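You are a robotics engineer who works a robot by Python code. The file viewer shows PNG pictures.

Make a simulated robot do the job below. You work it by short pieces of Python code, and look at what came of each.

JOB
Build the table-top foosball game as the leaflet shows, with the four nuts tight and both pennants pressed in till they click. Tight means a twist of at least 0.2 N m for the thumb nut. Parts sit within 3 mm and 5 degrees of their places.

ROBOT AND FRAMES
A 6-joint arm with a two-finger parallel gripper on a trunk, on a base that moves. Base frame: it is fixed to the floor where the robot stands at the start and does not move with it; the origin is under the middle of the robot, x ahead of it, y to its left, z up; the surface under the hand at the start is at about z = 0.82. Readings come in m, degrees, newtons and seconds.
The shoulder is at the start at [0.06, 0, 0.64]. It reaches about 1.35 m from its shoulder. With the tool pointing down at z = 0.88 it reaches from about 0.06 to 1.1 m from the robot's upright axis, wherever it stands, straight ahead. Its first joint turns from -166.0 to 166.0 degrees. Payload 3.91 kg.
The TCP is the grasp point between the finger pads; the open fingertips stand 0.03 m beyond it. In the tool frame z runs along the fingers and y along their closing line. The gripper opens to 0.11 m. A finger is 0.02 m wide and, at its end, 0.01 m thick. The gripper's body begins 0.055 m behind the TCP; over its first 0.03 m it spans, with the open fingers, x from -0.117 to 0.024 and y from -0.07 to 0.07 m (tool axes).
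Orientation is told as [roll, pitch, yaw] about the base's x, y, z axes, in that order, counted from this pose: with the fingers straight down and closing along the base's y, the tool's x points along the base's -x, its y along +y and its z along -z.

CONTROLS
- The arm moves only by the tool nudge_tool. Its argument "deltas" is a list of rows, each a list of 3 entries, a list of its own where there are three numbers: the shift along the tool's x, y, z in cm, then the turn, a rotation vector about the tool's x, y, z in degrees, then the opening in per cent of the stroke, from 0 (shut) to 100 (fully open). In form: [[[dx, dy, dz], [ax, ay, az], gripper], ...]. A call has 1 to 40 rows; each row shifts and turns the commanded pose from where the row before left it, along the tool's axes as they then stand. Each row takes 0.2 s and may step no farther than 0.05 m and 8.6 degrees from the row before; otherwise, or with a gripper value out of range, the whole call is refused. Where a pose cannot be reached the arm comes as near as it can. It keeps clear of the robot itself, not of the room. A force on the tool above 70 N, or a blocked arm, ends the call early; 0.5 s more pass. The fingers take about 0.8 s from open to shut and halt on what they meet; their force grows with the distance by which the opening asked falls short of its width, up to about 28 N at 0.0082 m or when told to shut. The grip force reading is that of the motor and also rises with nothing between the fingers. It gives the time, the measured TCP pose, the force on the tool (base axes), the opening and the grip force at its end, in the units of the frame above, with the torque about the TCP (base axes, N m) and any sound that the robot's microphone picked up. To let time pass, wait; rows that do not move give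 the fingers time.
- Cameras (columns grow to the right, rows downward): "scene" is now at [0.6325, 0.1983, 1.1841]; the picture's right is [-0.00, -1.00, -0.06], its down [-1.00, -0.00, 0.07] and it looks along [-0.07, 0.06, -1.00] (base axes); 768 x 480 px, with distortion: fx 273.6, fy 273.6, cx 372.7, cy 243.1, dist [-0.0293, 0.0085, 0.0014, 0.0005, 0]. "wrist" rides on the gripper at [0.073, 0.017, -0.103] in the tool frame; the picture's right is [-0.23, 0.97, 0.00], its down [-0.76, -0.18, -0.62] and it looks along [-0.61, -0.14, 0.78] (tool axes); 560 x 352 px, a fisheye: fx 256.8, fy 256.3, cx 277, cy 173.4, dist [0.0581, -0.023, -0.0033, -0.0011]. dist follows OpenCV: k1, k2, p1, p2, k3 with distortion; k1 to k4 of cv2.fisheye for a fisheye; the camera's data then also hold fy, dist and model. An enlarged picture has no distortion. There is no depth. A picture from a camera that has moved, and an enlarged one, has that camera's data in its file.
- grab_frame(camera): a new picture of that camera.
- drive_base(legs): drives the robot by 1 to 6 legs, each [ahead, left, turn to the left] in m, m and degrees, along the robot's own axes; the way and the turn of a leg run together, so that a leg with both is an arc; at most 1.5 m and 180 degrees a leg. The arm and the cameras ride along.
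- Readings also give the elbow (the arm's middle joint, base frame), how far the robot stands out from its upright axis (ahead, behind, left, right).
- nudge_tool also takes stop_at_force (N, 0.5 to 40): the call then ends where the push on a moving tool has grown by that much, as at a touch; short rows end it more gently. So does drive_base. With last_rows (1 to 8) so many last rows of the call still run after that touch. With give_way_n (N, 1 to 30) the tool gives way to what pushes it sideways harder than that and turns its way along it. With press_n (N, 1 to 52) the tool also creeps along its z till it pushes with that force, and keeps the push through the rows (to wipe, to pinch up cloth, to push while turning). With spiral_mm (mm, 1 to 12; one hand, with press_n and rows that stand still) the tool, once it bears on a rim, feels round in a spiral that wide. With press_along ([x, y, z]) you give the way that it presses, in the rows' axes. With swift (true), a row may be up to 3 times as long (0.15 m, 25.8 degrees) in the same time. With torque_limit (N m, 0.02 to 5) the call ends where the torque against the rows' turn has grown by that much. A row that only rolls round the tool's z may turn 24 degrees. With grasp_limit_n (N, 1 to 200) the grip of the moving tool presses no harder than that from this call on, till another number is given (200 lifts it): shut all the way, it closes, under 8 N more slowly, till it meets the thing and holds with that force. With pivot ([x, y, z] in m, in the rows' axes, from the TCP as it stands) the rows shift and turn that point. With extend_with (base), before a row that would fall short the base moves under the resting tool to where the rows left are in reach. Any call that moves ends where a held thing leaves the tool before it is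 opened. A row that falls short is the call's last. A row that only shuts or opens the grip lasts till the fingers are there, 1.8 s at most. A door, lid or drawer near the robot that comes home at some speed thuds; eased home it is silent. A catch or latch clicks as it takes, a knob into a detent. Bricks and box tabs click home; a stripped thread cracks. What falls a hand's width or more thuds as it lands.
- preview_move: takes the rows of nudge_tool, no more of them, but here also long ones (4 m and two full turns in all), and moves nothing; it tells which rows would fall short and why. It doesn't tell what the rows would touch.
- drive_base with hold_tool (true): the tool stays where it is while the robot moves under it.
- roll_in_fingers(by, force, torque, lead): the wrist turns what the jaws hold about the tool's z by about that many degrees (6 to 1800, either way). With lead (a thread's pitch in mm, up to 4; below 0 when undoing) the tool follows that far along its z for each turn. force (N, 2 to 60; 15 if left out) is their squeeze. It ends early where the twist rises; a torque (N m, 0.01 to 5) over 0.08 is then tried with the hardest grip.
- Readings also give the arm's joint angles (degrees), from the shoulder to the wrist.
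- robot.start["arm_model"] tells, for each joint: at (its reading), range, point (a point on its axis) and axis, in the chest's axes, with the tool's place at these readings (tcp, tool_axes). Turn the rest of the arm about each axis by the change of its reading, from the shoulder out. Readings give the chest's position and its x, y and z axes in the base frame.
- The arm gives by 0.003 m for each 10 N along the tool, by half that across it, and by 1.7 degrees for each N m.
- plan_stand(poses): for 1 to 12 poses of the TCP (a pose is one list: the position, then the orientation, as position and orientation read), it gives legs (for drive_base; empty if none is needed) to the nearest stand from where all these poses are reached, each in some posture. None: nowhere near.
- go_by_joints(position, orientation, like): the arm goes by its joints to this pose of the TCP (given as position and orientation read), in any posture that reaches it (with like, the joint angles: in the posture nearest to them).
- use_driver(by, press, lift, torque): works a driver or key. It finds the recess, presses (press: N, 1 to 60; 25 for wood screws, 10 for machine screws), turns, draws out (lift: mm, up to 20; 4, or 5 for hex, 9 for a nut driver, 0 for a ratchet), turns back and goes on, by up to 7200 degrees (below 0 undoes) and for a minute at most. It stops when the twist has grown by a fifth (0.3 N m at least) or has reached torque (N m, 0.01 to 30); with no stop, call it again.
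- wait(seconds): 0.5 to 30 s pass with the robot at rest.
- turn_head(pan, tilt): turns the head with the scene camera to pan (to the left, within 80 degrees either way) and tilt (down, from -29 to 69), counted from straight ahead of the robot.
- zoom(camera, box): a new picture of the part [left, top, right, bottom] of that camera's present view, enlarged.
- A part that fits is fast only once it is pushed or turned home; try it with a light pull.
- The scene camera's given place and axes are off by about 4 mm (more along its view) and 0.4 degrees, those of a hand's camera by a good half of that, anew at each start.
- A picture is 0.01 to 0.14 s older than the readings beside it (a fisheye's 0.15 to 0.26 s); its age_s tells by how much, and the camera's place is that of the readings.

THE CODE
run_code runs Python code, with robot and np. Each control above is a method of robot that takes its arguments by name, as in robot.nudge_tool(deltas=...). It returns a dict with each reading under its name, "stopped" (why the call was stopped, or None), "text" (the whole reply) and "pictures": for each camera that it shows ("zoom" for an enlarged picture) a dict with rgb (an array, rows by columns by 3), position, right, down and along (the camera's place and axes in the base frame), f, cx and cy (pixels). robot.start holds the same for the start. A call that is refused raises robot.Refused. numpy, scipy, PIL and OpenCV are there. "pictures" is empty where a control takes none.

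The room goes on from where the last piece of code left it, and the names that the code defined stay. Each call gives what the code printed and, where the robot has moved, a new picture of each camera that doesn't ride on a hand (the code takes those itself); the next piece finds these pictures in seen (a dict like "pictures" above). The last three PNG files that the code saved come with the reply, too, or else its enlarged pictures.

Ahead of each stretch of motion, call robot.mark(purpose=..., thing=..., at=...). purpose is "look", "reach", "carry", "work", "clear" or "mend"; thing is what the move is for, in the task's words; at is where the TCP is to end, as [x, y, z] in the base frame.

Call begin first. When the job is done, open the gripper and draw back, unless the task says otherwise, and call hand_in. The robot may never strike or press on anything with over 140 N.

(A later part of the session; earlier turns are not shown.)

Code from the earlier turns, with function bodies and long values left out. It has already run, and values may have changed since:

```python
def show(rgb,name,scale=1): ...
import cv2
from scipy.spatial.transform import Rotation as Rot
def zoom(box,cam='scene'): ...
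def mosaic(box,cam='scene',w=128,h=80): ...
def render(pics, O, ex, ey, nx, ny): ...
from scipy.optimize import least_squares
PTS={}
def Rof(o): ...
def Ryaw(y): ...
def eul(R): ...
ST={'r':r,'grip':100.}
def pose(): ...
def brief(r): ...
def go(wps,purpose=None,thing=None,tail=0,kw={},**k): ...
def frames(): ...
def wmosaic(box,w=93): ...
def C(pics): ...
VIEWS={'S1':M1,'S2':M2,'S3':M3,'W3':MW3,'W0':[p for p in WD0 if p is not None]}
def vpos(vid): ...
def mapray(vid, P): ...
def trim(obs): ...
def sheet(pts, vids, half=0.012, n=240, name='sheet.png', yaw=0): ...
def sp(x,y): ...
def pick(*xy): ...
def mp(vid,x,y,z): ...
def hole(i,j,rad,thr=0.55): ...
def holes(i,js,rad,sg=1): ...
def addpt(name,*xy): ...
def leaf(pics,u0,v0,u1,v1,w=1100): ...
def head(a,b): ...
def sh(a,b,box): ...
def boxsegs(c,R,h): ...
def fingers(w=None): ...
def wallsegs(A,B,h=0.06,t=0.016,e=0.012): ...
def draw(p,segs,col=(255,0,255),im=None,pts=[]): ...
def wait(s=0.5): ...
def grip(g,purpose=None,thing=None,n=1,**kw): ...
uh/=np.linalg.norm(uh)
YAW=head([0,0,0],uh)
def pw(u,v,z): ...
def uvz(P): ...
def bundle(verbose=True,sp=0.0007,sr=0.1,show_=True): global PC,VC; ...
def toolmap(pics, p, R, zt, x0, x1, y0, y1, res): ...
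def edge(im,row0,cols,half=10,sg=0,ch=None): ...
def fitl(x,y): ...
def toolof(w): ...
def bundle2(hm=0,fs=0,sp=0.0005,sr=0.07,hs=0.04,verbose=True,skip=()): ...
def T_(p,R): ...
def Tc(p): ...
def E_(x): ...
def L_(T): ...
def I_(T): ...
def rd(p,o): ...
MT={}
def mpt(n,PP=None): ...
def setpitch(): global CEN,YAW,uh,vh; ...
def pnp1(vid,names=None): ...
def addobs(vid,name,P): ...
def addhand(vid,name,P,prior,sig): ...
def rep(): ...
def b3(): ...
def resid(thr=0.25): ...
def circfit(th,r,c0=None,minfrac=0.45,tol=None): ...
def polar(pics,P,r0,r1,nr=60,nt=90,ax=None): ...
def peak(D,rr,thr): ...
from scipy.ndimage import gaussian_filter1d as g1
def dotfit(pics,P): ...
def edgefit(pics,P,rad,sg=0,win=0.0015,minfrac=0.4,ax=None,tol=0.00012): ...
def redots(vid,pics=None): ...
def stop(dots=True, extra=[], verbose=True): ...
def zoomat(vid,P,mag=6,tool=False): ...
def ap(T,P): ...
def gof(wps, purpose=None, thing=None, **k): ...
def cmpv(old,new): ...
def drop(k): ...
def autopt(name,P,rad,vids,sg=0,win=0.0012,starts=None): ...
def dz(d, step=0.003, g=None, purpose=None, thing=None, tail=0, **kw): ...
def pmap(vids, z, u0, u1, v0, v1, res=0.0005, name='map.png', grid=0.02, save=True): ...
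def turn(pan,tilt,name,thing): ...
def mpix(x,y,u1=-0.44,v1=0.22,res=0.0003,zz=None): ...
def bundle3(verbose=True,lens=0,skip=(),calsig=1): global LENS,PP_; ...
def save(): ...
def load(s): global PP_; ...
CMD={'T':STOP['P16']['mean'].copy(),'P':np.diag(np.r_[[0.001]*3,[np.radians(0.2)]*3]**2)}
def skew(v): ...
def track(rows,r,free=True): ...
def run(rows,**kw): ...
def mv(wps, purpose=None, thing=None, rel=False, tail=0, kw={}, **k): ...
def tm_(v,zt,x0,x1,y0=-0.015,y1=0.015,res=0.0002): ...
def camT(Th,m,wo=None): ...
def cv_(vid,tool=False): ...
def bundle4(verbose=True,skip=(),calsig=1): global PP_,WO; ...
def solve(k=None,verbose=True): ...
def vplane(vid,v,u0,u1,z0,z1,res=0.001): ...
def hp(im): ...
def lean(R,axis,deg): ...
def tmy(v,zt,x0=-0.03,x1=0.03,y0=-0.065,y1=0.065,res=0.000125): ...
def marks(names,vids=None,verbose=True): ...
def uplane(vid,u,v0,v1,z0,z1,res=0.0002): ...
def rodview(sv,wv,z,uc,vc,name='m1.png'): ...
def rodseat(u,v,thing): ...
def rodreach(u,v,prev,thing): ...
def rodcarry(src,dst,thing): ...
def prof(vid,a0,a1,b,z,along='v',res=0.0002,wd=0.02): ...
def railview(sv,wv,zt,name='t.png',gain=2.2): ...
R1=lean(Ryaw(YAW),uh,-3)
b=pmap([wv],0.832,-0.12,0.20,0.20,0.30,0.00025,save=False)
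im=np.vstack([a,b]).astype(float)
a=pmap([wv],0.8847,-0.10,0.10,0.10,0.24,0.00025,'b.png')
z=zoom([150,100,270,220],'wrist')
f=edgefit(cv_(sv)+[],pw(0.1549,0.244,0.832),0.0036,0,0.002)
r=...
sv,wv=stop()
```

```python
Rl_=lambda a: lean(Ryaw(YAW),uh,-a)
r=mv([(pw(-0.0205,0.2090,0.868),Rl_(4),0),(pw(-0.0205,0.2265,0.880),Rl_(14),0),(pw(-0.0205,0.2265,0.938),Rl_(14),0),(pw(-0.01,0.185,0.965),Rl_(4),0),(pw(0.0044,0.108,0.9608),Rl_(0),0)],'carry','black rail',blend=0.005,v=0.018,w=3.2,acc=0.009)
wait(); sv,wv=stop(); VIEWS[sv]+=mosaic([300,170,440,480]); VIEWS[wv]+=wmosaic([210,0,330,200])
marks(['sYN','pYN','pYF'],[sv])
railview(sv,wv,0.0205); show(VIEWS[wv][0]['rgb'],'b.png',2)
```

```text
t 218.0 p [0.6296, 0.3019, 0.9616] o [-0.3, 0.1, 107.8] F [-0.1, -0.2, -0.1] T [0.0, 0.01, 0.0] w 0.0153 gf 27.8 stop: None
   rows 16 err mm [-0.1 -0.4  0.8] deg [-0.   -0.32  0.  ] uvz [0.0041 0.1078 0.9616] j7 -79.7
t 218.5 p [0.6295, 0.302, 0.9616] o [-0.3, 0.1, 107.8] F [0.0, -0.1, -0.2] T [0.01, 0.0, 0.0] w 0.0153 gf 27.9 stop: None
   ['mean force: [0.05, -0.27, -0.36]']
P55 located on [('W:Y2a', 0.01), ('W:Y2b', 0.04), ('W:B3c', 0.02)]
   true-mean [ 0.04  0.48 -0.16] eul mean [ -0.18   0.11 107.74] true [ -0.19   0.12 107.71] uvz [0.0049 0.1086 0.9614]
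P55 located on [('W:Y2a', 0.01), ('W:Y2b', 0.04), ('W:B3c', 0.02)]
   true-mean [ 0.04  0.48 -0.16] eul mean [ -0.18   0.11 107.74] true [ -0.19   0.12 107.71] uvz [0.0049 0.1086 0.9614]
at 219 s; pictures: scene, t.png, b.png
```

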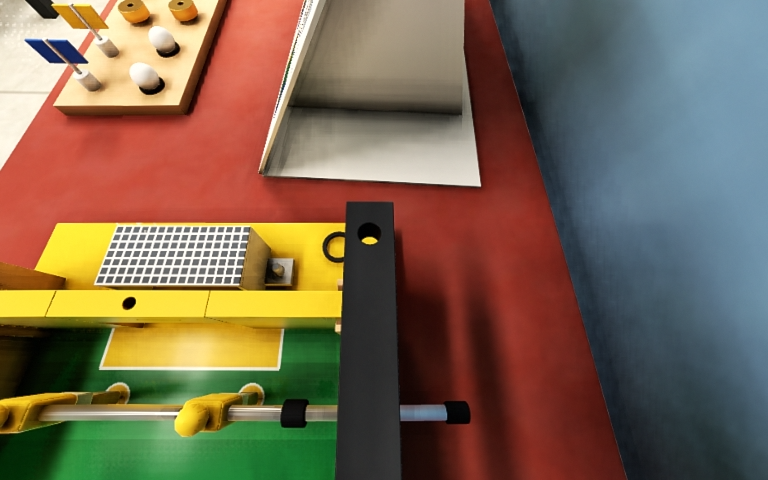

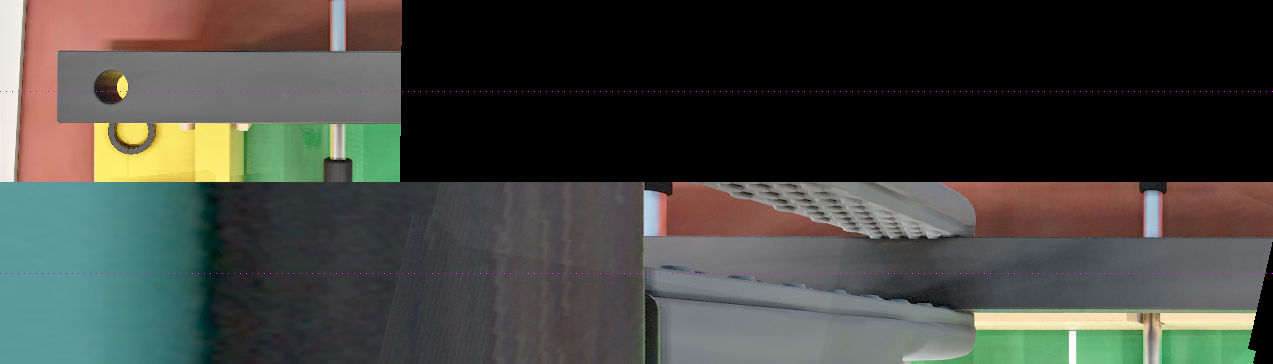

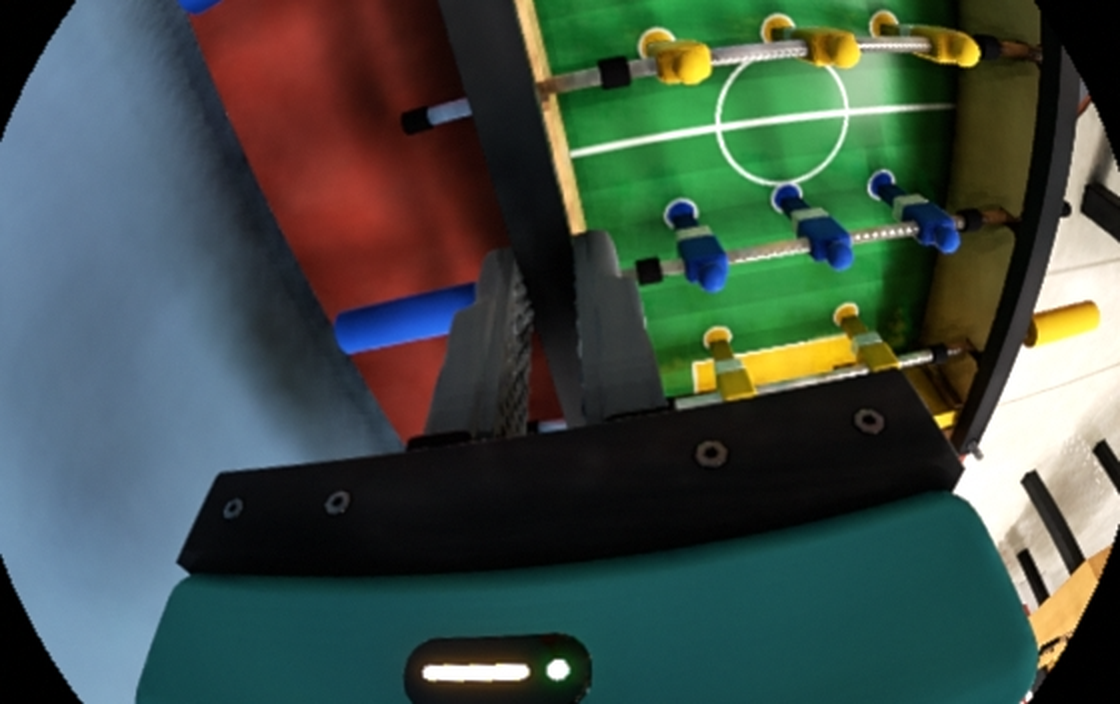

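```python
Y2=YAW+0.17
r=mv([(pw(0.0043,0.1078,0.9555),Y2,0),(pw(0.0043,0.1078,0.9440),Y2,0)],'carry','black rail',kw=dict(stop_at_force=5),v=0.005)
if not r['stopped'] and np.linalg.norm(r['force'])<3:
    r=mv([(pw(0.0043,0.1079,0.9262),Y2,0)],'carry','black rail',kw=dict(stop_at_force=7),v=0.005,vend=0.002,tail=2)
sv,wv=stop(); 
z=zoom([310,175,438,320]); show(z['rgb'],'a.png'); show(VIEWS[wv][0]['rgb'],'b.png',2)
```

```text
t 220.1 p [0.6309, 0.3033, 0.9427] o [-0.2, 0.1, 107.9] F [-0.8, -1.0, 0.0] T [0.01, 0.02, 0.1] w 0.0153 gf 28.2 stop: None
   rows 4 err mm [ 1.3  1.2 -1.3] deg [-0.03 -0.22 -0.07] uvz [0.005  0.1094 0.9427] j7 -79.8
t 221.8 p [0.6302, 0.3013, 0.929] o [-0.2, 0.2, 107.9] F [-0.5, -1.0, 2.4] T [-0.15, -0.06, -0.1] w 0.0153 gf 28.4 stop: stopped in row 6: the force on the tool changed by as much as was asked; the commanded pose now lies on the row's line, as far along as the tool got
   ["stopped in row 6: the force on the tool changed by as much as was asked; the commanded pose now lies on the row's line, as far along as the tool got"]
   rows 7 err mm [ 0.5 -0.9  2.8] deg [-0.13 -0.25 -0.07] uvz [0.0033 0.1081 0.929 ] j7 -79.7
P56 located on [('W:Y2a', 0.02), ('W:Y2b', 0.04), ('W:B3c', 0.04)]
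   true-mean [-0.01  1.09 -0.11] eul mean [-9.0000e-02  2.0000e-01  1.0788e+02] true [-9.0000e-02  1.8000e-01  1.0789e+02] uvz [0.0048 0.1083 0.9285]
at 222 s; pictures: scene, a.png, b.png
```

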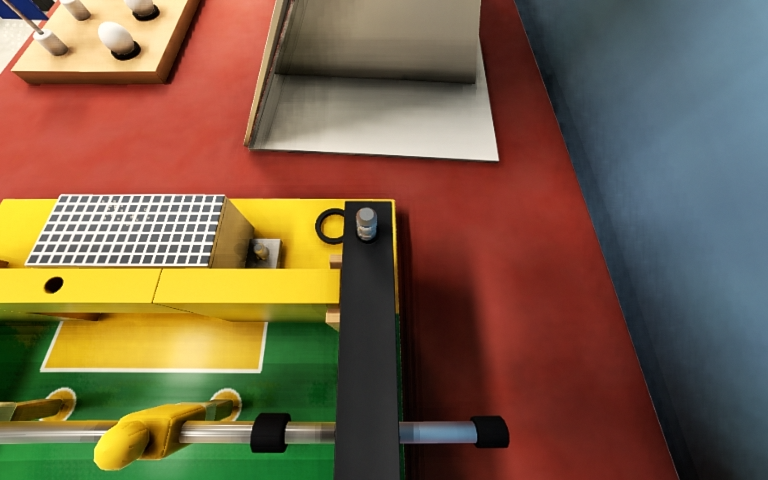

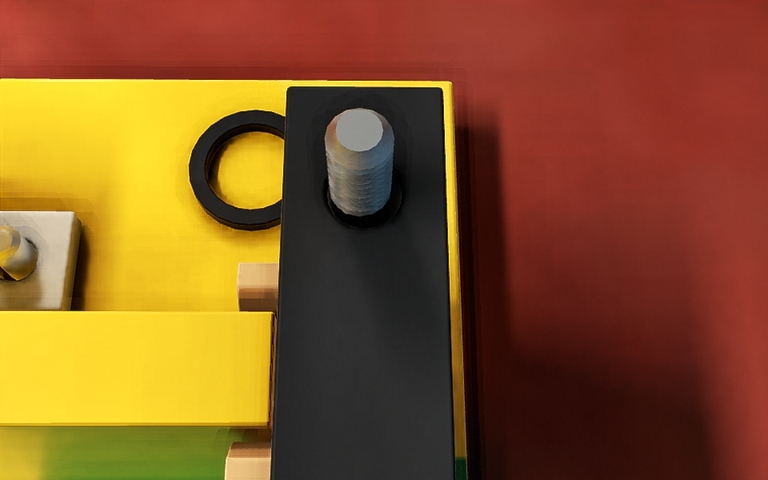

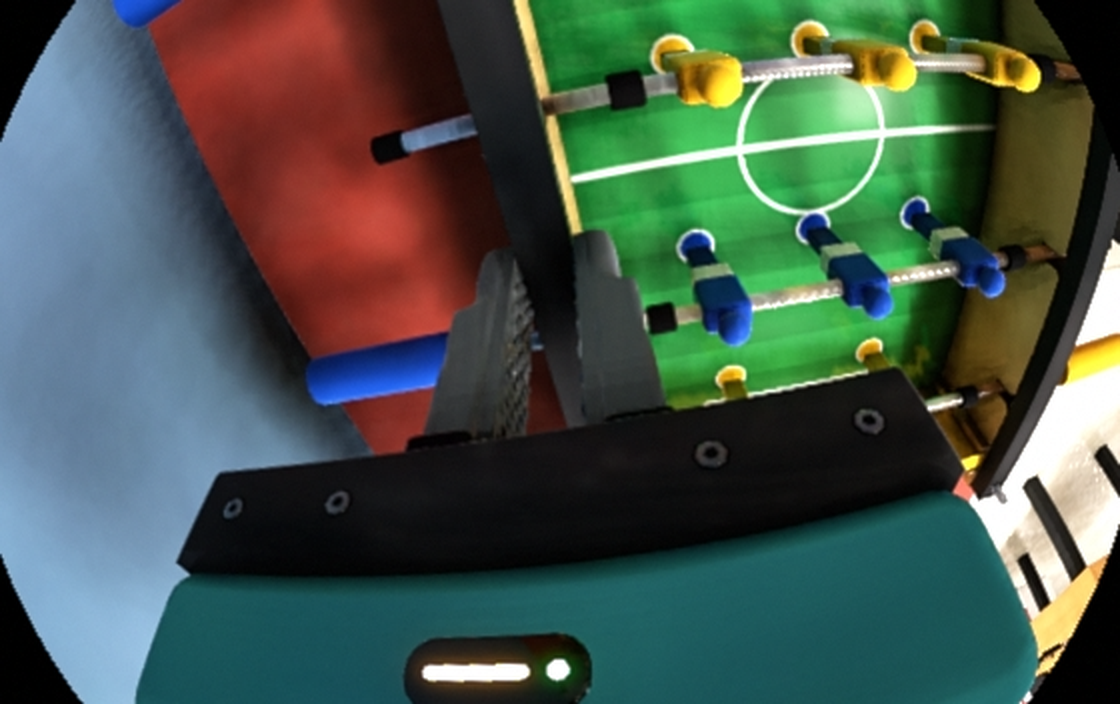

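```python
for m in MT: print(m,np.round(MT[m][:3,3],4),np.round(MT[m][:3,2],3))
A,B=MT['h3'],MT['h4']; D=B@I_(A); rv=Rot.from_matrix(D[:3,:3]).as_rotvec(); print(np.degrees(rv))
piv=np.linalg.lstsq(np.eye(3)-D[:3,:3],D[:3,3],rcond=1e-3)[0]; print('pivot',piv)
for t in (20,30,35,45,60):
    Rr=Rot.from_rotvec(rv/27*(t-5)).as_matrix(); c=piv+Rr@(B[:3,3]-piv); al=Rr@B[:3,2]; d=np.array([0,0,0.025])-c
    print(t,np.round(c,4),np.round(al,2),'angle to tips',np.degrees(np.arccos(d@al/np.linalg.norm(d))).round(1))
print(ST['r']['text'])
print([k for k in VIEWS])
pmap(['S9'],0.8466,0.33,0.62,-0.22,-0.04,0.00025,'a.png'); pmap(['S13'],0.8466,0.33,0.62,-0.22,-0.04,0.00025,'b.png'); pmap(['S49'],0.8466,0.33,0.62,-0.22,-0.04,0.00025,'c.png')
```

```text
h1 [-0.0923  0.057  -0.0633] [0.168 0.626 0.762]
h2 [-0.0997 -0.0549 -0.0626] [ 0.084 -0.648  0.757]
w [ 0.0735  0.0171 -0.1031] [-0.604 -0.139  0.785]
h3 [-0.1378  0.0009 -0.0594] [-0.379 -0.013  0.925]
h4 [-0.1001  0.0008 -0.0431] [ 0.082 -0.011  0.997]
h5 [-0.1378  0.0009 -0.0594] [-0.379 -0.013  0.925]
[-1.47267847e-01  2.70025624e+01  1.16682760e-02]
pivot [-0.08511144 -0.00040814 -0.12970771]
20 [-0.0772  0.001  -0.0422] [ 0.34 -0.01  0.94] angle to tips 29.3
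30 [-0.0621  0.0011 -0.0449] [ 0.5  -0.01  0.87] angle to tips 11.9
35 [-0.0548  0.0011 -0.0472] [ 0.57 -0.01  0.82] angle to tips 2.5
45 [-0.0409  0.0012 -0.0537] [ 0.7  -0.01  0.71] angle to tips 17.2
60 [-0.0228  0.0013 -0.0677] [ 0.86 -0.01  0.5 ] angle to tips 45.9
time: 221.8
position: [0.6302, 0.3013, 0.929]
orientation: [-0.2, 0.2, 107.9]
force: [-0.5, -1.0, 2.4]
torque: [-0.15, -0.06, -0.1]
grip_width: 0.0153
grip_force: 28.4
joint angles: [-28.0, 5.2, 0.0, 99.1, -0.2, 75.4, -79.7]
elbow: [0.1488, 0.048, 1.225]
joints allow a turn about the tool's z of: [250.0, -90.0]
robot x, y, heading: [0.0021, 0.0012, -0.0]
stands out: [0.692, 0.305, 0.461, 0.305]
chest position: [0.062, -0.0, 0.6387]
chest axes: [[1.0, 0.0, -0.003], [0.0, 1.0, -0.0012], [0.003, 0.0012, 1.0]]
head pan, tilt: [0.0, -22.0]
stopped in row 6: the force on the tool changed by as much as was asked; the commanded pose now lies on the row's line, as far along as the tool got
['S1', 'S2', 'S3', 'W3', 'W0', 'S4', 'W4', 'SL', 'S5', 'S6', 'W6', 'S7', 'W7', 'S9', 'W9', '_', 'S11', 'W11', 'S12', 'W12', 'S13', 'W13', 'S14', 'W14', 'S15', 'W15', 'S16', 'W16', 'S17', 'W17', 'S18', 'W18', 'S19', 'W19', 'S20', 'W20', 'S21', 'W21', 'S22', 'W22', 'S23', 'W23', 'S24', 'W24', 'S25', 'W25', 'S26', 'W26', 'S27', 'W27', 'S28', 'W28', 'S29', 'W29', 'S30', 'W30', 'S31', 'W31', 'S32', 'W32', 'S33', 'W33', 'S34', 'W34', 'S35', 'W35', 'S36', 'W36', 'S37', 'W37', 'S38', 'W38', 'S39', 'W39', 'S40', 'W40', 'S41', 'W41', 'S42', 'W42', 'S43', 'W43', 'S44', 'W44', 'S45', 'W45', 'S46', 'W46', 'S47', 'W47', 'S48', 'W48', 'S49', 'W49', 'S50', 'W50', 'S51', 'W51', 'S52', 'W52', 'S53', 'W53', 'S54', 'W54', 'S55', 'W55', 'S56', 'W56']
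at 222 s; pictures: a.png, b.png, c.png
```

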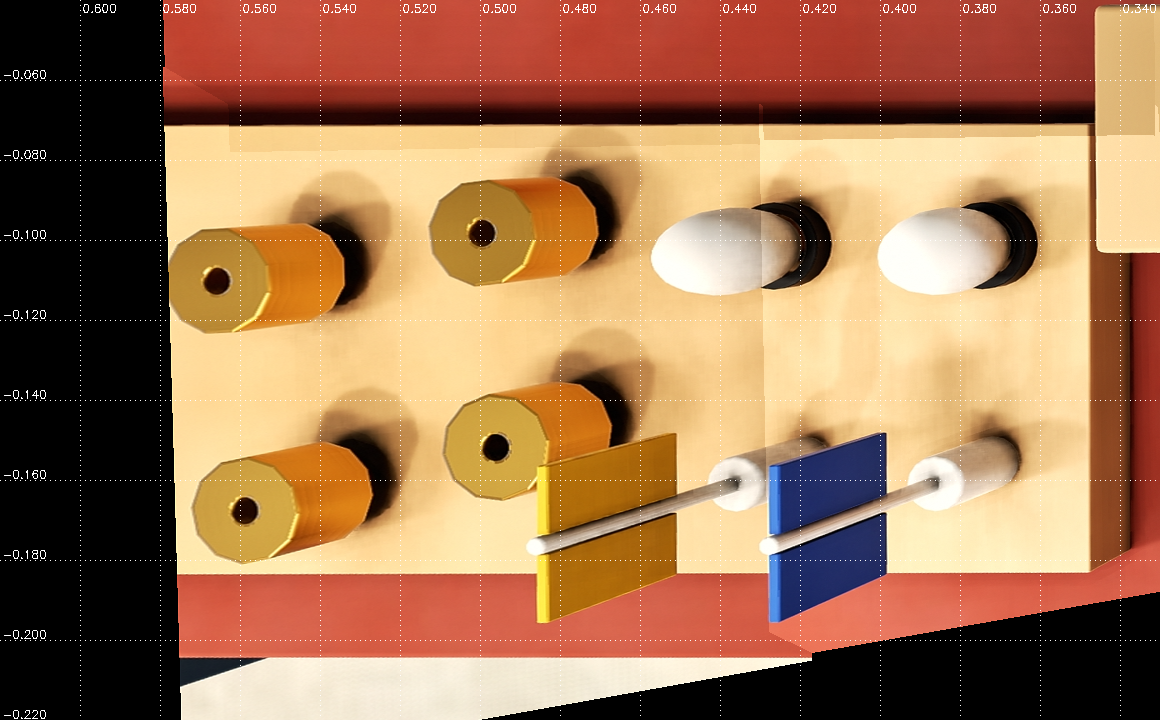

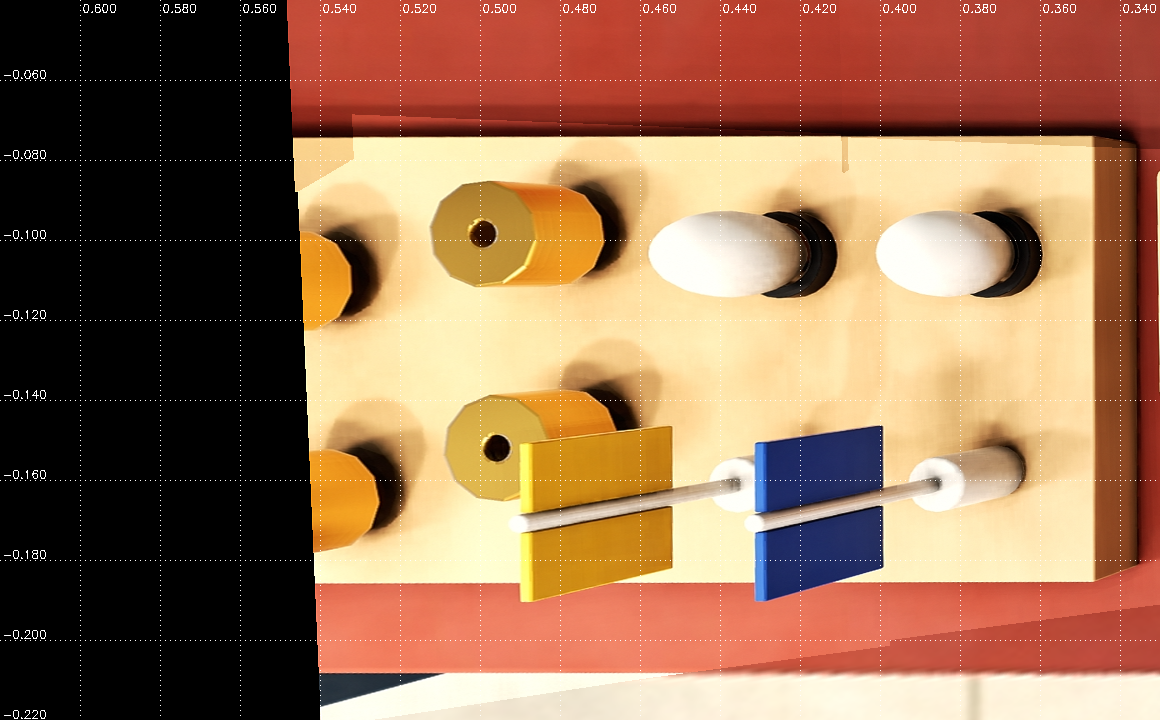

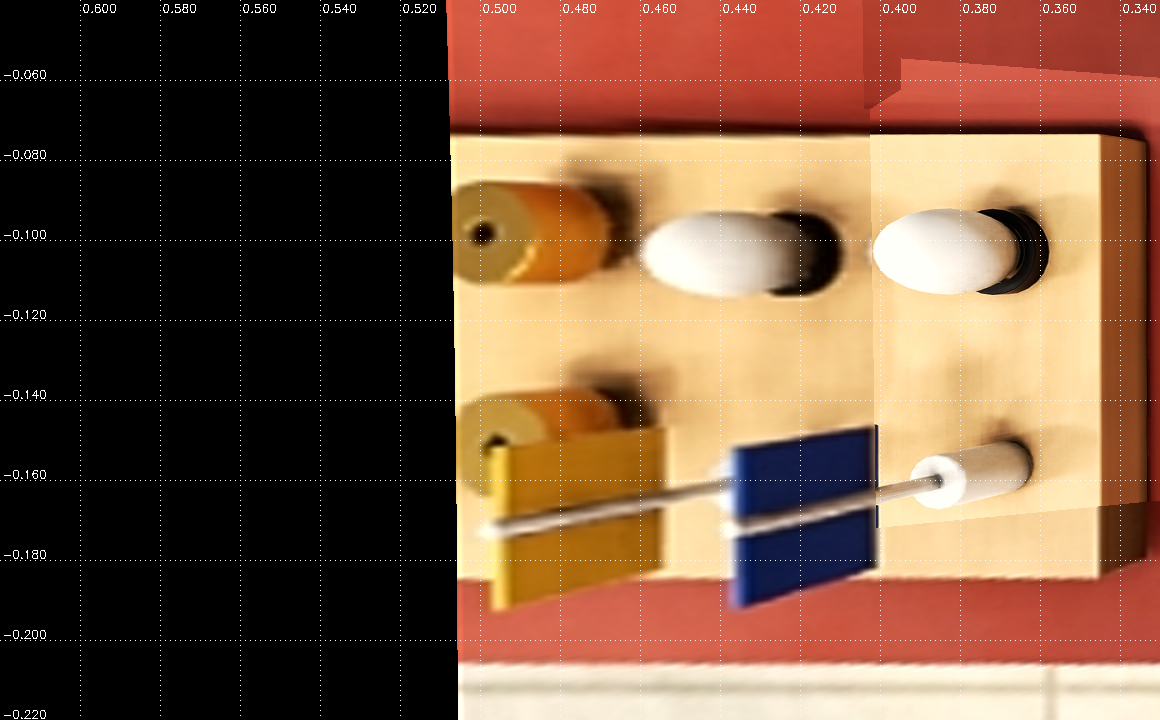

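```python
r=grip(28,'clear','black rail')
turn(0,30,'h6','thumb nuts')
wait(); sv,wv=stop()
show(VIEWS[sv][0]['rgb'],'a.png',1.5)
print(np.round(MT['h6'][:3,3],4))
```

```text
t 222.4 p [0.6302, 0.3025, 0.9269] o [0.0, 0.2, 107.9] F [-0.6, 0.1, 0.6] T [-0.02, 0.0, 0.01] w 0.0313 gf 0.1 stop: None
   ['mean force: [0.16, 0.01, 0.47]']
t 224.1 p [0.6301, 0.3025, 0.9271] o [-0.1, 0.2, 107.9] F [0.1, -0.7, 0.4] T [0.01, 0.0, 0.02] w 0.0313 gf 0.0 stop: None
t 224.6 p [0.6301, 0.3025, 0.9271] o [-0.1, 0.2, 107.9] F [0.6, 0.6, -0.8] T [-0.02, -0.01, 0.0] w 0.0313 gf 0.0 stop: None
   ['mean force: [-0.08, -0.1, 0.1]']
P57 located on [('S:Y3c', 0.18), ('S:B2b', 0.01), ('W:Y2a', 0.11), ('W:Y2b', 0.06), ('W:B3c', 0.31)]
   true-mean [-0.07  0.32  0.14] eul mean [-9.0000e-02  2.0000e-01  1.0787e+02] true [-6.0000e-02  1.5000e-01  1.0803e+02] uvz [0.0054 0.1089 0.9279]
[-0.0618  0.0012 -0.045 ]
at 225 s; pictures: scene, a.png
```

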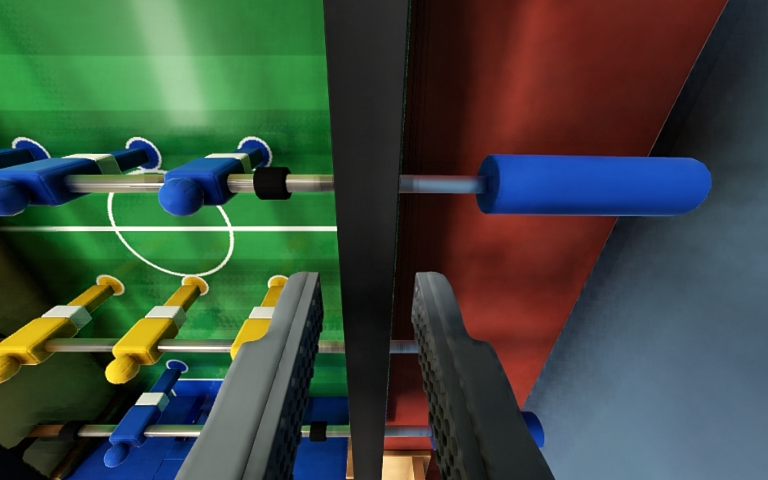

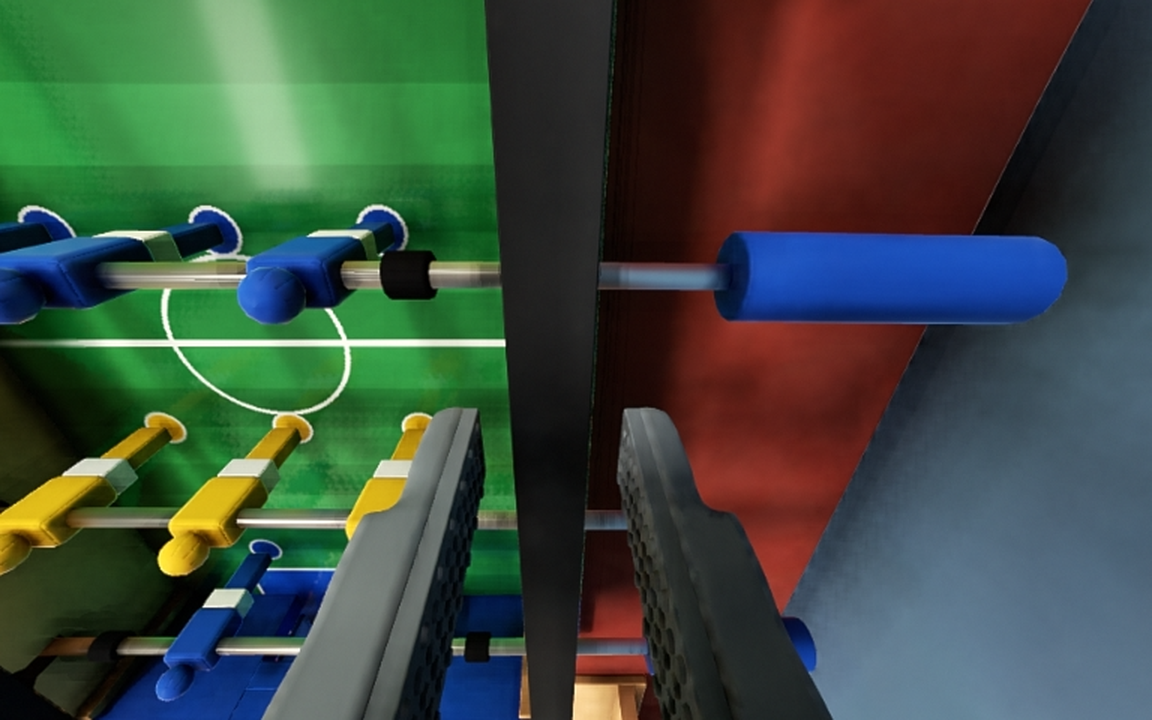

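```python
def nutfit(pics,P,a0=0.0127,win=0.0018,ax=None,tol=0.00015,dbg=None):
    # 12-gon on the plane through P; returns centre, apothem, heading of a flat's normal (deg, in ex/ey), inlier share
    P=np.array(P,float)
    for it,wn in enumerate([win,0.0008]):
        o=polar(pics,P,a0-wn,a0+wn+0.0004,ax=ax)
        if o is None: return None
        th,rr,im,ex,ey=o; G=g1(im,0.00008/(rr[1]-rr[0]),axis=1,order=1); D=np.linalg.norm(G,axis=2); r=rr[D.argmax(1)]
        def mod(x):
            X=r*np.cos(th)-x[0];Y=r*np.sin(th)-x[1];t=np.arctan2(Y,X);d=(t-x[3]+np.pi/12)%(np.pi/6)-np.pi/12
            return np.hypot(X,Y)*np.cos(d)-x[2]
        best=None
        for ph in np.radians(np.arange(0,30,5)):
            s=least_squares(lambda x:mod(x)/tol,[0,0,a0,ph],loss='cauchy',x_scale=[1e-3,1e-3,1e-3,0.1])
            if best is None or s.cost<best.cost: best=s
        x=best.x;P=P+x[0]*ex+x[1]*ey;a0=x[2]
    n=np.cos(x[3])*ex+np.sin(x[3])*ey
    return P,a0,np.degrees(np.arctan2(n[1],n[0]))%30,float((abs(mod(x))<tol).mean())
for n in range(4):
    for v in('S9','S13','S5','W7'):
        try:
            f=nutfit(cv_(v),PTS['nut%d'%n])
            if f: print(n,v,uvz(f[0]),np.round(f[1:],4))
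        except Exception as e: print(n,v,e)
print(YAW%30)
```

```text
0 S9 [ 0.4998 -0.0982  0.8466] [1.30000e-02 2.52044e+01 6.55600e-01]
0 S13 [ 0.4996 -0.0981  0.8466] [1.28000e-02 2.56927e+01 6.11100e-01]
0 S5 [ 0.4997 -0.0985  0.8466] [1.27000e-02 2.55908e+01 5.11100e-01]
0 W7 [ 0.4999 -0.0985  0.8466] [1.28000e-02 2.52157e+01 6.66700e-01]
1 S9 [ 0.4965 -0.152   0.8466] [ 0.0127 10.0179  0.5444]
1 S13 [ 0.4962 -0.1521  0.8466] [ 0.0127 10.7854  0.4556]
1 S5 [ 0.4963 -0.1521  0.8466] [ 0.0127 10.1731  0.7333]
1 W7 [ 0.4964 -0.152   0.8466] [ 0.0128 10.5591  0.8556]
2 S9 [ 0.559  -0.1676  0.8465] [1.30000e-02 2.94046e+01 7.22200e-01]
2 S13 [ 0.5592 -0.1677  0.8465] [0.0099 0.     0.8667]
2 S5 [ 0.5591 -0.1679  0.8465] [1.27000e-02 2.96876e+01 6.55600e-01]
2 W7 [ 0.5594 -0.1678  0.8465] [0.0124 1.0148 0.3667]
3 S9 [ 0.5657 -0.1101  0.8467] [1.30000e-02 2.12677e+01 5.22200e-01]
3 S5 [ 0.5662 -0.1106  0.8467] [1.27000e-02 2.02203e+01 5.33300e-01]
3 W7 [ 0.567  -0.1109  0.8467] [1.26000e-02 1.92672e+01 2.33300e-01]
17.798046348280266
at 225 s; pictures: none, as the robot has not moved
```

```python
NPSI={0:115.4,1:100.3,2:119.5,3:110.3}
P=PTS['nut0']
r=mv([(pw(0.005,0.108,0.975),YAW,30),(pw(0.12,-0.03,0.985),YAW+2,32),(pw(0.42,-0.095,0.965),NPSI[0],34),([P[0],P[1],0.925],NPSI[0],34),([P[0],P[1],0.893],NPSI[0],34)],'reach','thumb nut',blend=0.02)
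wait(); sv,wv=stop(dots=False)
show(VIEWS[sv][0]['rgb'],'a.png',1.5); show(VIEWS[wv][0]['rgb'],'b.png',2)
```

```text
t 228.5 p [0.2805, 0.7116, 0.8897] o [-0.1, 0.0, 115.1] F [0.0, 0.1, 0.0] T [-0.02, 0.0, 0.0] w 0.0366 gf 0.0 stop: None
   rows 17 err mm [-1.4  0.7 -3.3] deg [ 0.04 -0.09 -0.3 ] uvz [ 0.5009 -0.0994  0.8897] j7 -42.2
t 229.0 p [0.2806, 0.7116, 0.8894] o [-0.1, 0.0, 115.1] F [0.9, 0.1, 0.2] T [-0.01, 0.01, -0.05] w 0.0366 gf 0.1 stop: None
   ['mean force: [-0.19, 0.11, 0.16]']
at 229 s; pictures: scene, a.png, b.png
```

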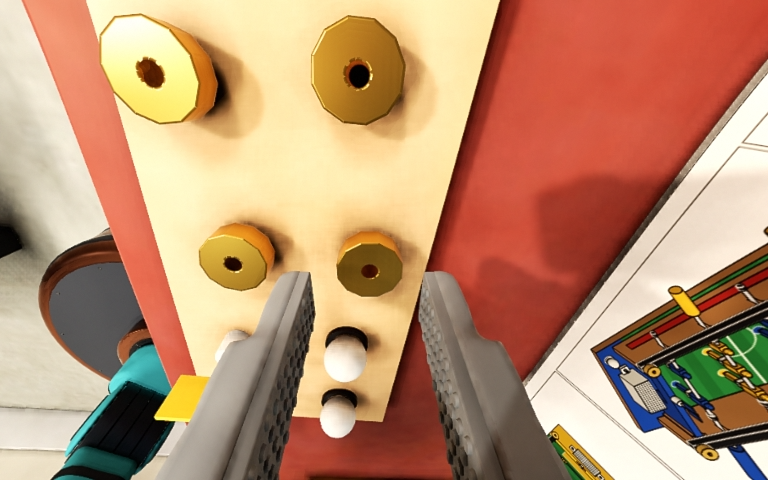

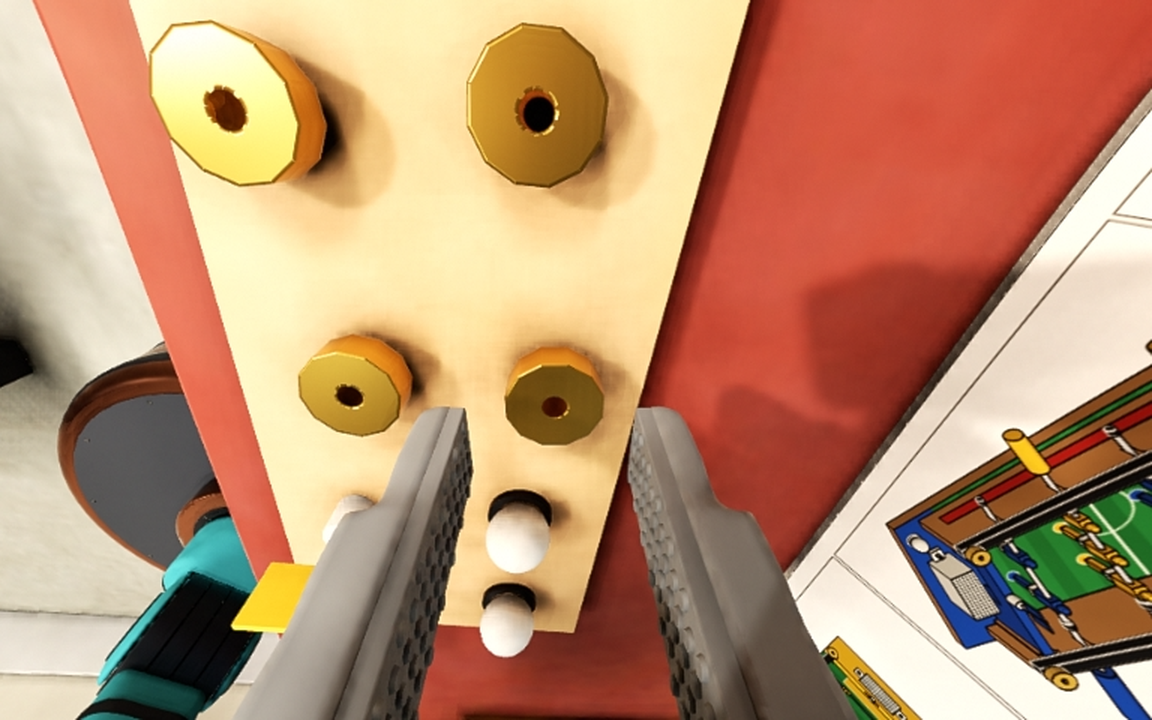

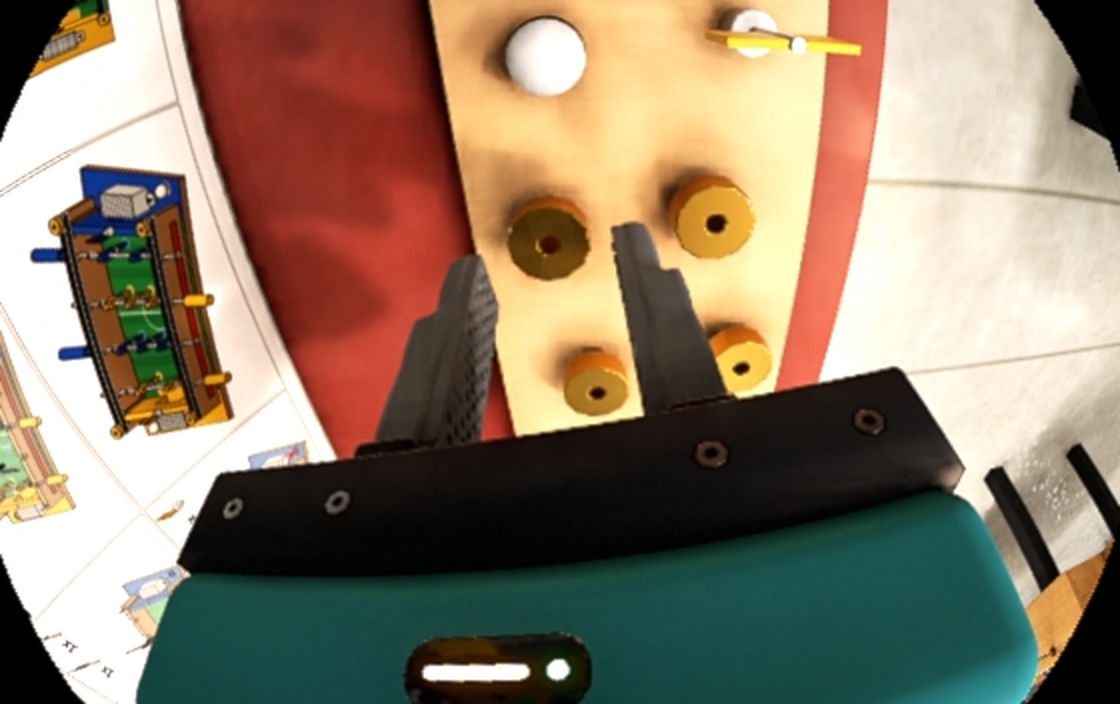

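```python
def nutmarks(ids,vids=None,verbose=True):
    for v in(vids or (ST['s'],ST['w'])):
        for n in ids:
            P=PTS['nut%d'%n]
            if zoomat(v,P,mag=4 if v[0]=='S' else 6) is None: continue
            f=nutfit(cv_(v)[-1:],P,win=0.0025)
            if f is None: continue
            if f[3]<0.7:
                f2=nutfit(cv_(v)[-1:],f[0],win=0.0010)
                if f2 is not None and f2[3]>f[3]: f=f2
            ok=f[3]>0.5 and abs(f[1]-0.0128)<0.0005
            print(v,n,np.round((f[0]-P)*1e3,2),np.round(f[1:],4),ok)
            if ok: addobs(v,'nut%d'%n,f[0])
    solve(None,verbose)
nutmarks([0,1,2,3])
z=zoom([310,215,438,305]); show(z['rgb'],'a.png'); z=zoom([185,205,313,305]); show(z['rgb'],'b.png'); z=zoom([85,0,245,130]); show(z['rgb'],'c.png')
```

```text
S58 0 [-0.09  0.7   0.  ] [1.29000e-02 2.54481e+01 7.44400e-01] True
S58 1 [0.09 0.78 0.  ] [ 0.013  10.149   0.9111] True
S58 3 [0.28 0.47 0.  ] [1.29000e-02 2.00317e+01 8.11100e-01] True
W58 0 [0.55 0.32 0.  ] [1.30000e-02 2.53046e+01 9.22200e-01] True
W58 1 [0.77 0.32 0.  ] [ 0.0129 10.4436  0.7333] True
W58 2 [ 0.6  -0.02  0.  ] [1.27000e-02 2.99632e+01 7.11100e-01] True
W58 3 [ 0.83 -0.03  0.  ] [1.30000e-02 2.00437e+01 8.11100e-01] True
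P58 located on [('S:nut0', 0.23), ('S:nut1', 0.32), ('S:nut3', 0.05), ('W:nut0', 0.24), ('W:nut1', 0.25), ('W:nut2', 0.11), ('W:nut3', 0.35)]
   true-mean [-0.28 -0.48  0.52] eul mean [-1.2000e-01 -4.0000e-02  1.1519e+02] true [-1.200e-01 -7.000e-02  1.152e+02] uvz [ 0.5005 -0.0992  0.8903]
at 229 s; pictures: a.png, b.png, c.png
```

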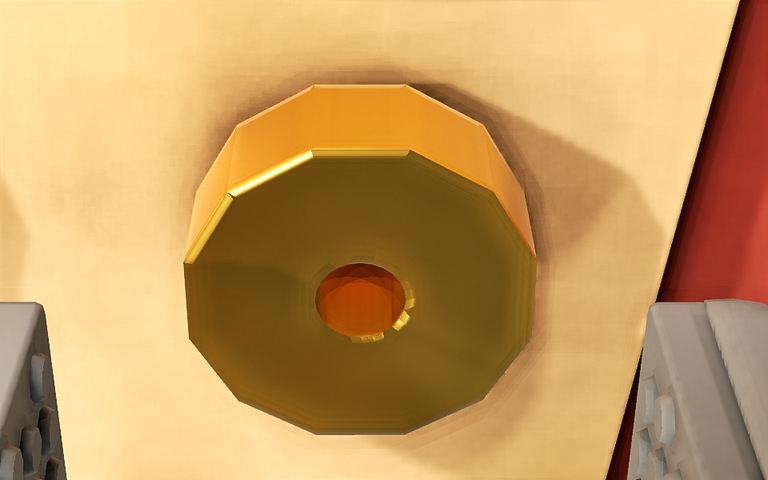

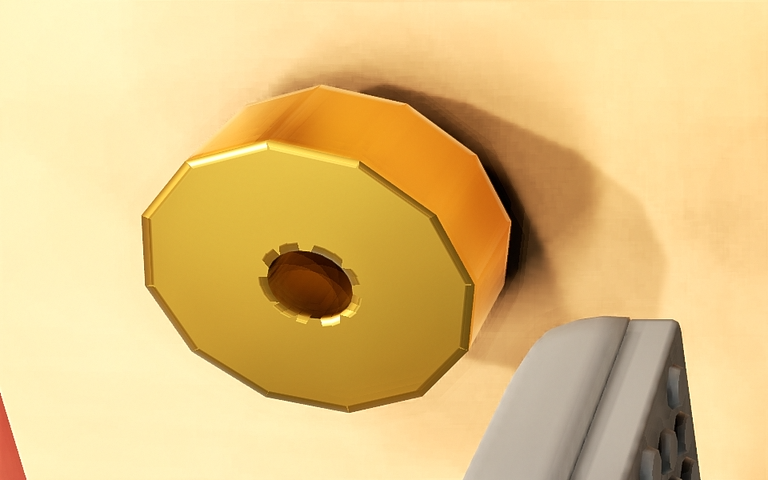

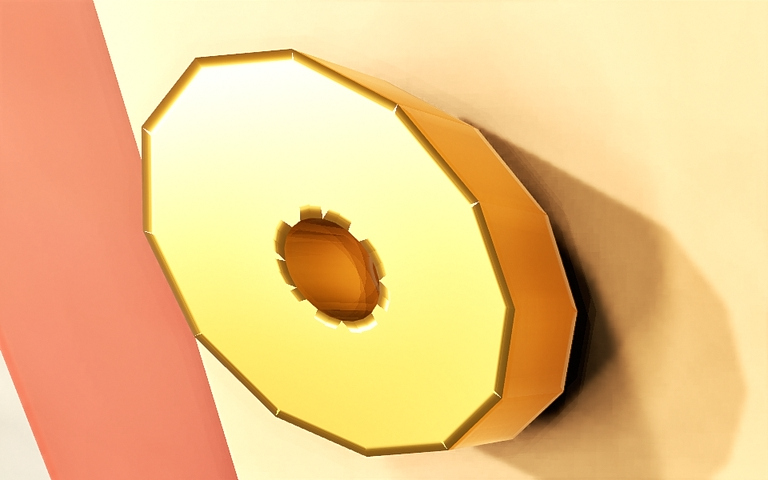

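```python
import time as _t; t0=_t.time()
bundle4(); print(_t.time()-t0)
def sidemap(vids,P,nrm,half=0.02,z0=0.818,z1=0.855,res=0.00008):
    # vertical plane through P, facing nrm
    nrm=np.array(nrm,float);ex=np.cross([0,0,1.],nrm);nx=int(2*half/res);ny=int((z1-z0)/res)
    im=render(sum([cv_(v) for v in vids],[]),np.array([P[0],P[1],z1])-half*ex,ex*res,np.array([0,0,-res]),nx,ny).copy()
    for z in np.arange(np.ceil(z0/0.002)*0.002,z1,0.002):
        j=int(round((z1-z)/res)); im[j:j+1,::8]=(0,0,255); cv2.putText(im,'%.3f'%z,(2,j-1),0,0.33,(0,0,255),1)
    return im
hd=lambda a: np.array([np.cos(np.radians(a)),np.sin(np.radians(a)),0])
P=PTS['nut0']; print(uvz(P))
ims=[sidemap([sv],P+0.013*hd(115.4),hd(115.4),0.016),sidemap(['S9'],P+0.013*hd(115.4+180),hd(115.4+180),0.016),sidemap(['S13'],P+0.013*hd(115.4+180),hd(115.4+180),0.016)]
show(np.hstack(ims),'a.png')
for v in ['S1','W3','W4','S5','W7','S9','S13','S49','S55','S19','S20']:
    q=cv_(v)[0]; d=q['position']-P; print(v,np.round(uvz(q['position']),3),'elev',np.degrees(np.arctan2(d[2],np.hypot(*d[:2]))).round(1),len(VIEWS[v]))
```

```text
cost 253.1 dof 1222 pitch [0.5283 0.265  0.8381] 107.766 0.0822
scene [-0.9   2.16 -6.09] [ 0.273  0.633 -0.112]
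wrist [ 0.42 -0.92  0.04] [ 0.261  0.112 -0.053]
WO [1.05 2.23 0.16] [-0.021 -0.024 -0.02 ] sd [0.08 0.1  1.14] [0.028 0.029 0.065]
{'h1': [-92.75, 56.78, -63.24], 'h2': [-100.03, -55.08, -62.42], 'w': [73.08, 17.17, -103.07], 'h3': [-138.1, 0.79, -59.36], 'h4': [-100.32, 0.68, -43.13], 'h5': [-138.0, 0.81, -59.58], 'h6': [-61.8, 0.84, -45.0]}
{'S1': 0.28, 'S13': 0.21, 'S14': 0.04, 'S15': 0.05, 'S16': 0.05, 'S18': 0.01, 'S19': 0.1, 'S2': 0.23, 'S20': 0.1, 'S21': 0.06, 'S24': 0.08, 'S25': 0.03, 'S26': 0.09, 'S27': 0.01, 'S3': 0.14, 'S32': 0.08, 'S33': 0.06, 'S38': 0.05, 'S39': 0.05, 'S4': 0.19, 'S41': 0.07, 'S43': 0.04, 'S46': 0.16, 'S5': 0.19, 'S52': 0.01, 'S57': 0.01, 'S58': 0.02, 'S7': 0.01, 'S9': 0.1, 'W0': 0.1, 'W13': 0.09, 'W14': 0.11, 'W15': 0.11, 'W16': 0.09, 'W17': 0.31, 'W18': 0.04, 'W19': 0.07, 'W20': 0.26, 'W21': 0.13, 'W22': 0.16, 'W23': 0.18, 'W24': 0.12, 'W25': 0.1, 'W28': 0.06, 'W29': 0.06, 'W3': 0.24, 'W30': 0.09, 'W32': 0.14, 'W33': 0.22, 'W34': 0.11, 'W35': 0.05, 'W36': 0.05, 'W38': 0.09, 'W39': 0.08, 'W4': 0.04, 'W41': 0.1, 'W42': 0.39, 'W43': 0.12, 'W44': 0.05, 'W46': 0.34, 'W47': 0.26, 'W49': 0.06, 'W50': 0.32, 'W51': 0.06, 'W52': 0.1, 'W54': 0.2, 'W55': 0.05, 'W56': 0.14, 'W57': 0.05, 'W58': 0.07, 'W7': 0.07, 'W9': 0.06}
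   A [-0.1   0.23  0.2 ] [-0.05 -0.   -0.11]
   B [-0.21 -0.03  0.59] [ 0.05  0.   -0.05]
   C [ 0.53  0.12 -0.57] [0.05 0.14 0.03]
   D [-0.62  0.04 -0.18] [-0.06 -0.1   0.1 ]
   E [-0.04 -0.43 -0.48] [-0.01 -0.03  0.1 ]
   P13 [ 0.54 -0.79 -0.45] [-0.06 -0.06  0.02]
   P14 [ 0.08 -0.66 -0.23] [0.03 0.01 0.05]
   P15 [-0.05 -0.62 -0.39] [0.02 0.04 0.05]
   P16 [ 0.08  0.25 -0.32] [ 0.04  0.   -0.  ]
   P18 [-0.2  -0.62  0.52] [-0.03  0.06 -0.02]
   P19 [ 0.57  0.45 -0.67] [0.01 0.04 0.01]
   P20 [-0.77 -0.79  0.86] [-0.04 -0.01  0.03]
   P21 [0.65 0.27 0.33] [-0.02 -0.08 -0.05]
   P22 [ 0.51 -0.76 -0.3 ] [0.02 0.04 0.04]
   P23 [-0.46  0.89  0.18] [0.03 0.08 0.03]
   P24 [0.86 0.06 0.03] [-0.   -0.05  0.03]
   P25 [-0.05  0.24 -1.21] [ 0.02 -0.    0.02]
   P26 [-0.08  0.8   0.81] [ 0.    0.07 -0.04]
   P27 [-0.78  0.24  0.43] [ 0.06 -0.01 -0.02]
   P28 [-0.02 -0.38 -2.01] [ 0.03 -0.01  0.07]
   P29 [ 0.33  0.16 -0.14] [-0.02 -0.02 -0.1 ]
   P30 [ 1.21 -0.46 -0.61] [ 0.  -0.  -0.1]
   P31 [-0.21  0.4   0.7 ] [ 0.03  0.04 -0.11]
   P32 [-0.2   0.43 -0.71] [ 0.02 -0.01 -0.11]
   P33 [ 0.24 -0.14  0.49] [ 0.03 -0.02 -0.07]
   P34 [ 0.03 -0.23 -0.32] [-0.06  0.05 -0.03]
   P35 [1.04 0.91 0.7 ] [-0.02  0.04  0.01]
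   P36 [1.18 0.92 0.13] [-0.07 -0.02  0.  ]
   P37 [0.05 0.35 0.37] [-0.12 -0.02  0.04]
   P38 [-0.47  1.4  -1.6 ] [-0.09  0.05  0.03]
   P39 [0.13 0.06 0.67] [-0.08  0.03  0.05]
   P40 [ 0.15  0.12 -0.07] [ 0.01 -0.04 -0.04]
   P41 [ 0.17  0.11 -0.57] [ 0.03  0.02 -0.  ]
   P42 [1.54 0.1  0.07] [-0.    0.05 -0.  ]
   P43 [-0.35  0.31  0.7 ] [ 0.03  0.03 -0.01]
   P44 [ 0.73 -0.2   0.4 ] [0.05 0.   0.06]
   P45 [-0.54  0.2   0.47] [-0.04  0.02  0.02]
   P46 [ 1.09  0.97 -0.03] [ 0.06  0.03 -0.04]
   P47 [ 0.55 -0.49 -0.4 ] [ 0.02  0.03 -0.06]
   P48 [ 0.35 -1.35  0.02] [ 0.   -0.12 -0.06]
   P49 [-0.62  0.27 -0.26] [ 0.   -0.02 -0.  ]
   P50 [0.59 1.35 0.97] [ 0.05 -0.06  0.04]
   P51 [0.4  0.83 0.22] [-0.03 -0.03  0.04]
   P52 [1.14 0.28 0.55] [-0.    0.06  0.02]
   P53 [-0.18  0.11 -0.14] [0.09 0.04 0.03]
   P54 [1.21 0.05 0.34] [ 0.02 -0.08 -0.03]
   P55 [ 0.67  0.35 -0.23] [-0.03  0.06 -0.05]
   P56 [-0.19  0.68 -0.43] [ 0.01  0.06 -0.03]
   P57 [-0.06  0.24  0.65] [-0.02  0.04 -0.01]
   P58 [ 0.21 -0.29  0.45] [0.03 0.02 0.11]
10.732412099838257
[ 0.5001 -0.0983  0.8462]
S1 [-0.042  0.086  1.21 ] elev 32.4 30
W3 [ 0.175 -0.089  1.224] elev 49.3 21
W4 [ 0.35  -0.038  1.203] elev 65.7 18
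S5 [ 0.566 -0.021  1.161] elev 72.1 42
W7 [ 0.381 -0.038  0.975] elev 43.9 15
S9 [ 0.138 -0.068  1.056] elev 30.0 35
S13 [ 0.138 -0.108  1.041] elev 28.2 33
S49 [ 0.139 -0.106  1.021] elev 25.9 16
S55 [0.144 0.109 1.021] elev 23.0 15
S19 [0.167 0.109 1.035] elev 25.7 32
S20 [0.166 0.11  0.942] elev 13.7 2
at 229 s; pictures: a.png
```

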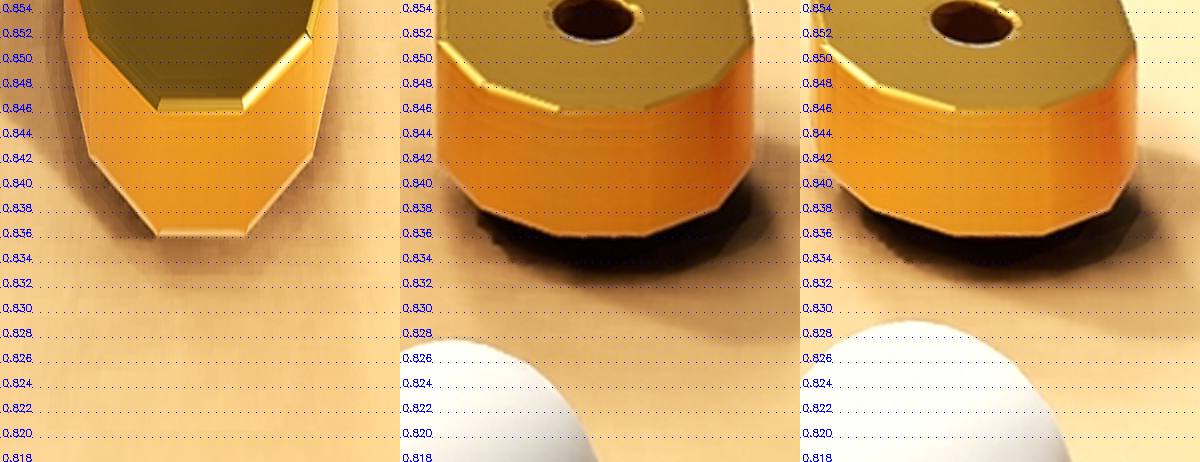

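```python
VIEWS[sv]+=mosaic([280,300,420,440])
ims=[]
for z in (0.828,0.830,0.832):
    ims.append(np.hstack([pmap([v],z,0.335,0.385,-0.10,-0.06,0.00015,grid=0.01,save=False) for v in('S9','S13',sv,'W7')]))
show(np.vstack(ims),'a.png')
z=zoom([10,250,103,343],'wrist'); show(z['rgb'],'b.png')
z=zoom([640,380,768,470]); show(z['rgb'],'c.png')
```

```text
at 229 s; pictures: a.png, b.png, c.png
```

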